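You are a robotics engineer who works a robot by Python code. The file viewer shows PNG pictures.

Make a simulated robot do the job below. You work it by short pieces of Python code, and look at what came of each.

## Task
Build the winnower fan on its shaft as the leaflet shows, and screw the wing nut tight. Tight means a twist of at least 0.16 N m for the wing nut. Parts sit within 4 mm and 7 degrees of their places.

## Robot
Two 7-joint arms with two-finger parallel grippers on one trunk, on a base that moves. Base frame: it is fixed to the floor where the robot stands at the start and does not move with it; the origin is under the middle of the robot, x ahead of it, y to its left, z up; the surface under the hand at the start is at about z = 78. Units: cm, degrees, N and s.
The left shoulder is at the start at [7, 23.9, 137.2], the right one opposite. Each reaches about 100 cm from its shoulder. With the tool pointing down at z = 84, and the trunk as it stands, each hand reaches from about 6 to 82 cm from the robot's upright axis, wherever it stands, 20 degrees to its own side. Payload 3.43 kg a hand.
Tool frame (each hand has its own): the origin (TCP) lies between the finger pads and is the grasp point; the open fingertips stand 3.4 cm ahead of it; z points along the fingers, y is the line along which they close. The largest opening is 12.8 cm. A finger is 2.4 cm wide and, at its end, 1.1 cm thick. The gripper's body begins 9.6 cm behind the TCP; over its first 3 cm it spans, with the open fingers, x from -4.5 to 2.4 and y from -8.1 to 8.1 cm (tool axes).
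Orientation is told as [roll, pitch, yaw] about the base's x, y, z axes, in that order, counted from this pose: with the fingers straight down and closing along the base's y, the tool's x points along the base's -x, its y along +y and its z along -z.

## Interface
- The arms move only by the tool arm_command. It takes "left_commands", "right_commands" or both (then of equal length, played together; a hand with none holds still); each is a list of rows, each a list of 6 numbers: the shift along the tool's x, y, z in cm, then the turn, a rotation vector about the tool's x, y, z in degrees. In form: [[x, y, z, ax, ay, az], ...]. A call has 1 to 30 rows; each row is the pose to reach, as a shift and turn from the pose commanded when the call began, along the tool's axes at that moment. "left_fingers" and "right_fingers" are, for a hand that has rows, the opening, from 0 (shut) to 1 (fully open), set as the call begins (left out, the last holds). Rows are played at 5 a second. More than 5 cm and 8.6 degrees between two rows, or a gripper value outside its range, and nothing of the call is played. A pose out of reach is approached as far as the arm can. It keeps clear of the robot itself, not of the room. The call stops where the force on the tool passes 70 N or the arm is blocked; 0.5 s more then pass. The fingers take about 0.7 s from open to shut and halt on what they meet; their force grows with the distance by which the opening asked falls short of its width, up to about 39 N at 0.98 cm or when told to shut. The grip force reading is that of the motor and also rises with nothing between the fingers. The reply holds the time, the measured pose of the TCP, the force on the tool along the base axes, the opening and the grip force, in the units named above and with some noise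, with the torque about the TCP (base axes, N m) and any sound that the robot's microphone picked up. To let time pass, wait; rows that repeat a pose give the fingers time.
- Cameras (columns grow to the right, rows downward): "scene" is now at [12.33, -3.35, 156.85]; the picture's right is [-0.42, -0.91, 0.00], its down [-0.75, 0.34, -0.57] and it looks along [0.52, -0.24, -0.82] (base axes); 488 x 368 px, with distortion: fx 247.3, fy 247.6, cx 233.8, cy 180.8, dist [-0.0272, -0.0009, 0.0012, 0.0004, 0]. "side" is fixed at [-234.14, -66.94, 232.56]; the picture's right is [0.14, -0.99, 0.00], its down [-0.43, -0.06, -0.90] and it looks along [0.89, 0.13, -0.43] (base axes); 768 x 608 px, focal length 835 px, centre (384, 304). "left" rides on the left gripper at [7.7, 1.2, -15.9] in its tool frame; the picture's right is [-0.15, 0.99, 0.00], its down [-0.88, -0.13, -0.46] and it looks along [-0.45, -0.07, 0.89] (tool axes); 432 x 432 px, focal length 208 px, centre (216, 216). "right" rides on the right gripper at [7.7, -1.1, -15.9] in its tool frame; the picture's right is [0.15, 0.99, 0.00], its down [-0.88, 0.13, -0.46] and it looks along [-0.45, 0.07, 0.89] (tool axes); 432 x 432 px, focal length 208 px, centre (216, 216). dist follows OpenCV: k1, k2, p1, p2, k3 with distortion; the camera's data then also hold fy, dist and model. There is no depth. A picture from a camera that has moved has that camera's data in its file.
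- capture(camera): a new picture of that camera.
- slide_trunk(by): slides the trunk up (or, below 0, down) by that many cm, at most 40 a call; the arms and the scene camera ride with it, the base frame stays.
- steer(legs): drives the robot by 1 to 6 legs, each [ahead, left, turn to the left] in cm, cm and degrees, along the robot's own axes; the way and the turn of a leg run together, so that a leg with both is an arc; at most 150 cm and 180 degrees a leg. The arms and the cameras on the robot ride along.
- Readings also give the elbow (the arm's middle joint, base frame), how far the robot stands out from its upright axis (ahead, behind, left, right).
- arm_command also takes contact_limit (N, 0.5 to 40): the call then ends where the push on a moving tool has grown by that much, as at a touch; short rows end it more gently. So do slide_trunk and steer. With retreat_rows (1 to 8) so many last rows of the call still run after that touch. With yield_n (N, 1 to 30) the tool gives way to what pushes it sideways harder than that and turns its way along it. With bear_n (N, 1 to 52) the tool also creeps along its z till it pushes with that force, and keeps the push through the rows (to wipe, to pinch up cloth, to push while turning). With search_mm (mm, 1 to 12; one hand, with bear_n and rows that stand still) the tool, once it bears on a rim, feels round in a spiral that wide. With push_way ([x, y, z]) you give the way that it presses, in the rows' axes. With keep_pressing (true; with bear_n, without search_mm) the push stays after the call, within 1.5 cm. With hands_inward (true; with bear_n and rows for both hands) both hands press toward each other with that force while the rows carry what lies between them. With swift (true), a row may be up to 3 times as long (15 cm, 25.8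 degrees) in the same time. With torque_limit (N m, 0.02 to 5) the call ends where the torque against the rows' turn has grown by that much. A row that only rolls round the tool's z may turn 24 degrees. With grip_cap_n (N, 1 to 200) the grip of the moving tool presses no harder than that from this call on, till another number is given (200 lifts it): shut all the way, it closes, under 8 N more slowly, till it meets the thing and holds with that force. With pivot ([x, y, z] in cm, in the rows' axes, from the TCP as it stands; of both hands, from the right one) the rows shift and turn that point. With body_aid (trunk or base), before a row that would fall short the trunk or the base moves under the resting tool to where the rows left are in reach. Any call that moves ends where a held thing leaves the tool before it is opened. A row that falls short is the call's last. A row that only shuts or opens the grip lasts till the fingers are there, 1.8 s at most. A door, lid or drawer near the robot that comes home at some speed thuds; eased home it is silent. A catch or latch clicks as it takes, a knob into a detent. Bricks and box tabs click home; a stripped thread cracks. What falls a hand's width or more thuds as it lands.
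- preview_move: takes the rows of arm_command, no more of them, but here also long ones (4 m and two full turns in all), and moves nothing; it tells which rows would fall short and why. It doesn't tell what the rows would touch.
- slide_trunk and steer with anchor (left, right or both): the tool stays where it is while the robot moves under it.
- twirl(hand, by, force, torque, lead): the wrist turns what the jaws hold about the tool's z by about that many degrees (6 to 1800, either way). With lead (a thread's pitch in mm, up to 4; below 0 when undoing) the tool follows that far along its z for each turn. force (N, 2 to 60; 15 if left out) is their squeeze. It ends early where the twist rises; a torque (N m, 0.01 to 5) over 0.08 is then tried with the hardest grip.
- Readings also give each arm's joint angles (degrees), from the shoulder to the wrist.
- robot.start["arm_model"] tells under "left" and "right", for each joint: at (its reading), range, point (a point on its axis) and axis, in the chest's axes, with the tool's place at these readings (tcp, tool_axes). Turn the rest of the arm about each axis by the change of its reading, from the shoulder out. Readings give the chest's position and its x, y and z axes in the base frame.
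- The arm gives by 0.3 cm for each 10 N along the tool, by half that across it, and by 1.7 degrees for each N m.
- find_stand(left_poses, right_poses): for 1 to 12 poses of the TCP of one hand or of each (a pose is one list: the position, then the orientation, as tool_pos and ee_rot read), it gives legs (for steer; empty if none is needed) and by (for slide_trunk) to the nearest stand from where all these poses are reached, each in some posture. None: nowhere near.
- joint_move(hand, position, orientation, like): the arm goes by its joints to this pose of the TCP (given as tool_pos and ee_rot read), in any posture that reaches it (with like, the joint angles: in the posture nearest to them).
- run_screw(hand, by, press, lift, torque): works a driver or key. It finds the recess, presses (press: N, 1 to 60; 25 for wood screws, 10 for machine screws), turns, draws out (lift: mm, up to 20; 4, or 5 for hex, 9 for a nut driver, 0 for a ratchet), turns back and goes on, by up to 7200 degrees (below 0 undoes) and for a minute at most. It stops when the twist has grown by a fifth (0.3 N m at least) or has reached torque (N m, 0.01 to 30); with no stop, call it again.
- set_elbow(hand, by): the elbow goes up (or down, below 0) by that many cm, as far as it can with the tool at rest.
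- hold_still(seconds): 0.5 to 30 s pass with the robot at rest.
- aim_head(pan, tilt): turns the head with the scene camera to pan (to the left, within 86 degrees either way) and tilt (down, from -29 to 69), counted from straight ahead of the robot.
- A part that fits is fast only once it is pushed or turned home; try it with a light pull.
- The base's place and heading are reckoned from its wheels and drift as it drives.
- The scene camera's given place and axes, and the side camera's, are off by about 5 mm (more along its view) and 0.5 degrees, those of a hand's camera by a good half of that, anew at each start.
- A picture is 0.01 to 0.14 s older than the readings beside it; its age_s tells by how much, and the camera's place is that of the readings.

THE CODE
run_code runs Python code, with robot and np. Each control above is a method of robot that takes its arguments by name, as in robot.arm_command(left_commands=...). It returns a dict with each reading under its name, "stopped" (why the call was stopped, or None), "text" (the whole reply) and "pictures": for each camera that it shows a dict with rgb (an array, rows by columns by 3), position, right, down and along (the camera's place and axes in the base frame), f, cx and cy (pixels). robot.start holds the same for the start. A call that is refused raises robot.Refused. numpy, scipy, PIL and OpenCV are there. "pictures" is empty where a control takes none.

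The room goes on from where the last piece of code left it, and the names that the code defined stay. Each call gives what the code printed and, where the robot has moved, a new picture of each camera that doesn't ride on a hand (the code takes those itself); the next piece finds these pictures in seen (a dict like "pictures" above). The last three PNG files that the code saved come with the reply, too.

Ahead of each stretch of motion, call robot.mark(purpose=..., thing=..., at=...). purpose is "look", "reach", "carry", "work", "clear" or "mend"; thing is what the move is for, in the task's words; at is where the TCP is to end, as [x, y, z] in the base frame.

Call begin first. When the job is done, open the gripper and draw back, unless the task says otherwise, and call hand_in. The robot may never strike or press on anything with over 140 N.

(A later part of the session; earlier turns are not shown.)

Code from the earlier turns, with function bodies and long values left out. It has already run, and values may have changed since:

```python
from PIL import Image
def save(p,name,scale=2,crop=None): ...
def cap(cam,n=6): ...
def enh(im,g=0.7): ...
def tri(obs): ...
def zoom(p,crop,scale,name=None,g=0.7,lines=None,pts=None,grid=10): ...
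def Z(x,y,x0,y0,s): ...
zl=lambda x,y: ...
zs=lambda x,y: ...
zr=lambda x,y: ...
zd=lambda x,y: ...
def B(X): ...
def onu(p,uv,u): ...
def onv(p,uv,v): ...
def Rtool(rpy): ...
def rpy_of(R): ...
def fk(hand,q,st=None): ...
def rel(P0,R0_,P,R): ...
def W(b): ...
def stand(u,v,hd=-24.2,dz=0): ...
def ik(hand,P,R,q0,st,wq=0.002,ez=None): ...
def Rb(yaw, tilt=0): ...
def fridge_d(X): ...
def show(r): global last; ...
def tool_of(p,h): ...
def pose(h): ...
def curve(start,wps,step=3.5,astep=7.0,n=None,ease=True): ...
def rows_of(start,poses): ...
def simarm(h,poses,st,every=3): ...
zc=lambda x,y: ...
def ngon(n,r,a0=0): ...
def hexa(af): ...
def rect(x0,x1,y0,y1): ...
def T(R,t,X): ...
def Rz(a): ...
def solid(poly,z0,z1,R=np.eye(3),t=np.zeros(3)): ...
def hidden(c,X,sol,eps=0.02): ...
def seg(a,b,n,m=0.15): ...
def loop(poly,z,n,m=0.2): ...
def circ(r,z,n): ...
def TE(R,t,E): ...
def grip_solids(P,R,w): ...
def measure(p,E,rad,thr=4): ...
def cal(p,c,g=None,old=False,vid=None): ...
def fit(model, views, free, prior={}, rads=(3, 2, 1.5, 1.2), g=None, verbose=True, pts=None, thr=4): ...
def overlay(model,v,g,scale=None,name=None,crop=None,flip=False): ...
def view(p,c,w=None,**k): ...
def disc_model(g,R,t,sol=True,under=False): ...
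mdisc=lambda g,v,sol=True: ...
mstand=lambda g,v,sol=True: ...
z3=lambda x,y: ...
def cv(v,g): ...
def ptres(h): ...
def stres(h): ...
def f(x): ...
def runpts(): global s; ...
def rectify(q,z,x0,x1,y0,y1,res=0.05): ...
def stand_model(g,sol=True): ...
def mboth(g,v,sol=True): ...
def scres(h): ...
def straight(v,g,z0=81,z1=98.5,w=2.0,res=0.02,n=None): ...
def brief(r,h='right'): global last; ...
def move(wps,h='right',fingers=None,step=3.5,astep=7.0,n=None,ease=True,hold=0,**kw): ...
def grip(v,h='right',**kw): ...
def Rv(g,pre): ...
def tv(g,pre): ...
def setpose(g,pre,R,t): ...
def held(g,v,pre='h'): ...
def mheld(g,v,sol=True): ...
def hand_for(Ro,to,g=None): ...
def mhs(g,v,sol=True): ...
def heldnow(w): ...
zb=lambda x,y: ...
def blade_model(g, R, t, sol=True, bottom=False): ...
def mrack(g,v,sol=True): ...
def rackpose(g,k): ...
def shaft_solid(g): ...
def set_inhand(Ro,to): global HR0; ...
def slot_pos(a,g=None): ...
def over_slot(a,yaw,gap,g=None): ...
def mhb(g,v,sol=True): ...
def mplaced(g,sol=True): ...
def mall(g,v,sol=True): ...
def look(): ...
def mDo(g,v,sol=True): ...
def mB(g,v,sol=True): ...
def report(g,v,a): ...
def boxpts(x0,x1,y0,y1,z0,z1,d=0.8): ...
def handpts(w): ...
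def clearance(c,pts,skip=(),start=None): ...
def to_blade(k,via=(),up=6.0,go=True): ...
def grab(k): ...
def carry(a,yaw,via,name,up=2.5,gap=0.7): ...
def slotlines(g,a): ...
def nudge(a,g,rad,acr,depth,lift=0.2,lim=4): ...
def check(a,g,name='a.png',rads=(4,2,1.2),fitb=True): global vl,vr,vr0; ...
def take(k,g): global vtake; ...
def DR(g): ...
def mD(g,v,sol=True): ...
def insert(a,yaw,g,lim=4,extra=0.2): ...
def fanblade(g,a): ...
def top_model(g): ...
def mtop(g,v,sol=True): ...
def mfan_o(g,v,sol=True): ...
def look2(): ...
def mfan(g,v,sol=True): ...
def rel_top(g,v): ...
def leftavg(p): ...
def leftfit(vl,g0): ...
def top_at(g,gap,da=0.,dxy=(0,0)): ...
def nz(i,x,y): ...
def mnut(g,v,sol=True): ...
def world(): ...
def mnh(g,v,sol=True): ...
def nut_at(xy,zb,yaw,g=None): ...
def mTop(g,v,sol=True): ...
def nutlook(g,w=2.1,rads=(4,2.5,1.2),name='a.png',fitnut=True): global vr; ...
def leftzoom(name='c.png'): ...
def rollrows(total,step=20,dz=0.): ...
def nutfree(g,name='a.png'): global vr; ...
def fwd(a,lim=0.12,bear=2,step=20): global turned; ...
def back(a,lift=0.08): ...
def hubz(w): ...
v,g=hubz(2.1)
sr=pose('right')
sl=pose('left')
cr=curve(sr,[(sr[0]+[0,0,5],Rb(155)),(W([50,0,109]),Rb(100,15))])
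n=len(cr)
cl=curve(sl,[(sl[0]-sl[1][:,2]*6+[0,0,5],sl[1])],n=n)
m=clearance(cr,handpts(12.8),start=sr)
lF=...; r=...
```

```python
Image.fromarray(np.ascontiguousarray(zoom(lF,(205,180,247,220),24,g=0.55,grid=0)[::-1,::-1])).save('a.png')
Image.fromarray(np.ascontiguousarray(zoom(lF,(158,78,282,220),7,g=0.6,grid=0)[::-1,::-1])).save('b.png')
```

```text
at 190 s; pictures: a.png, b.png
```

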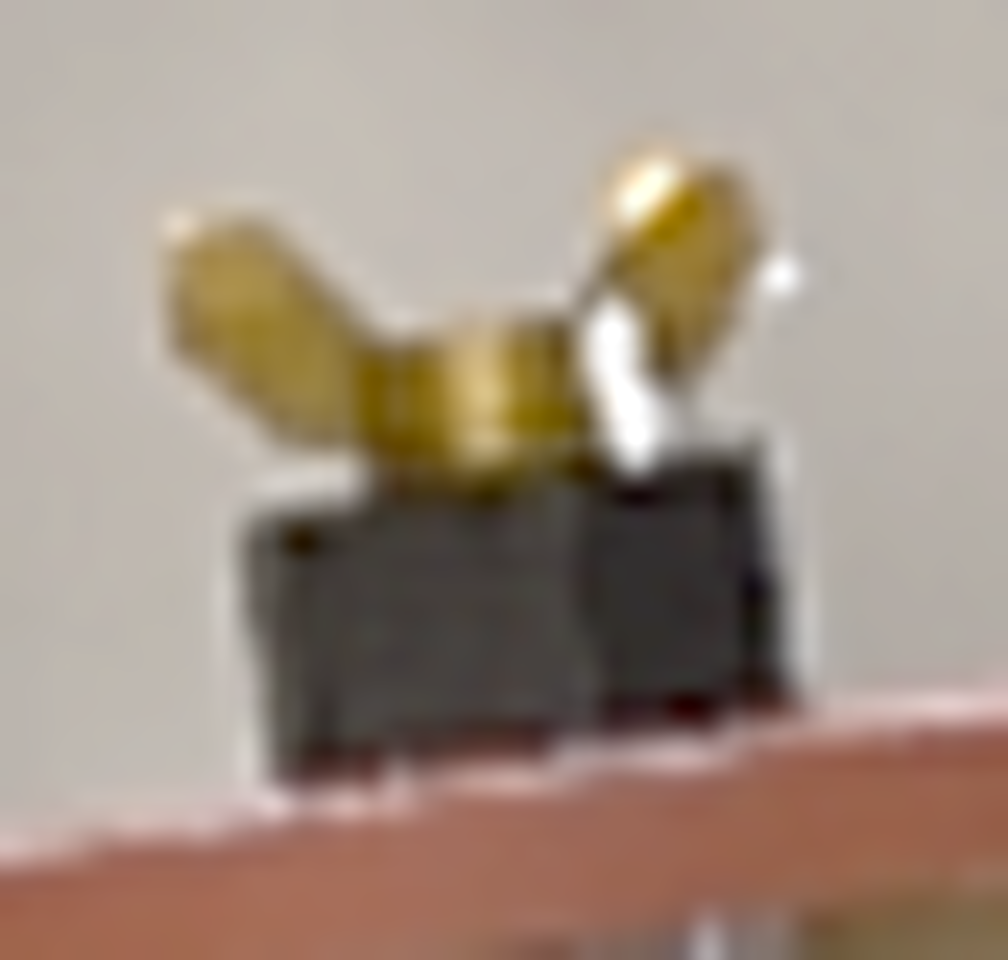

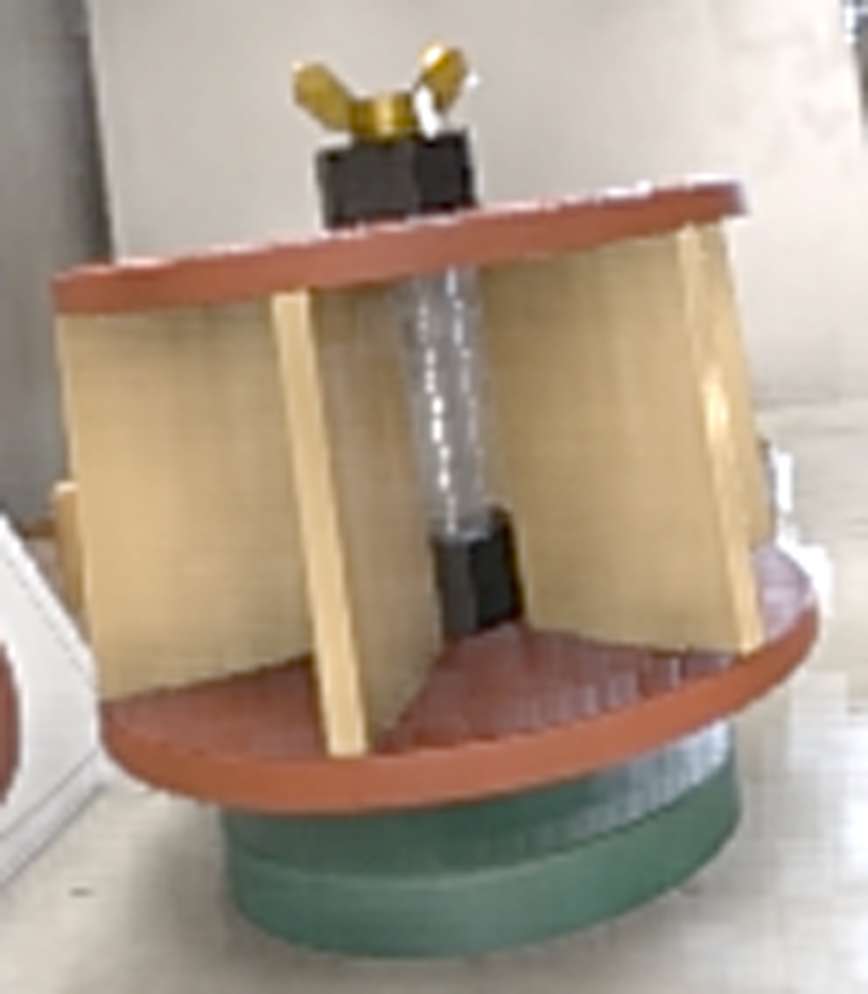

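Request:
hand_in()

```text
Handed in.
```

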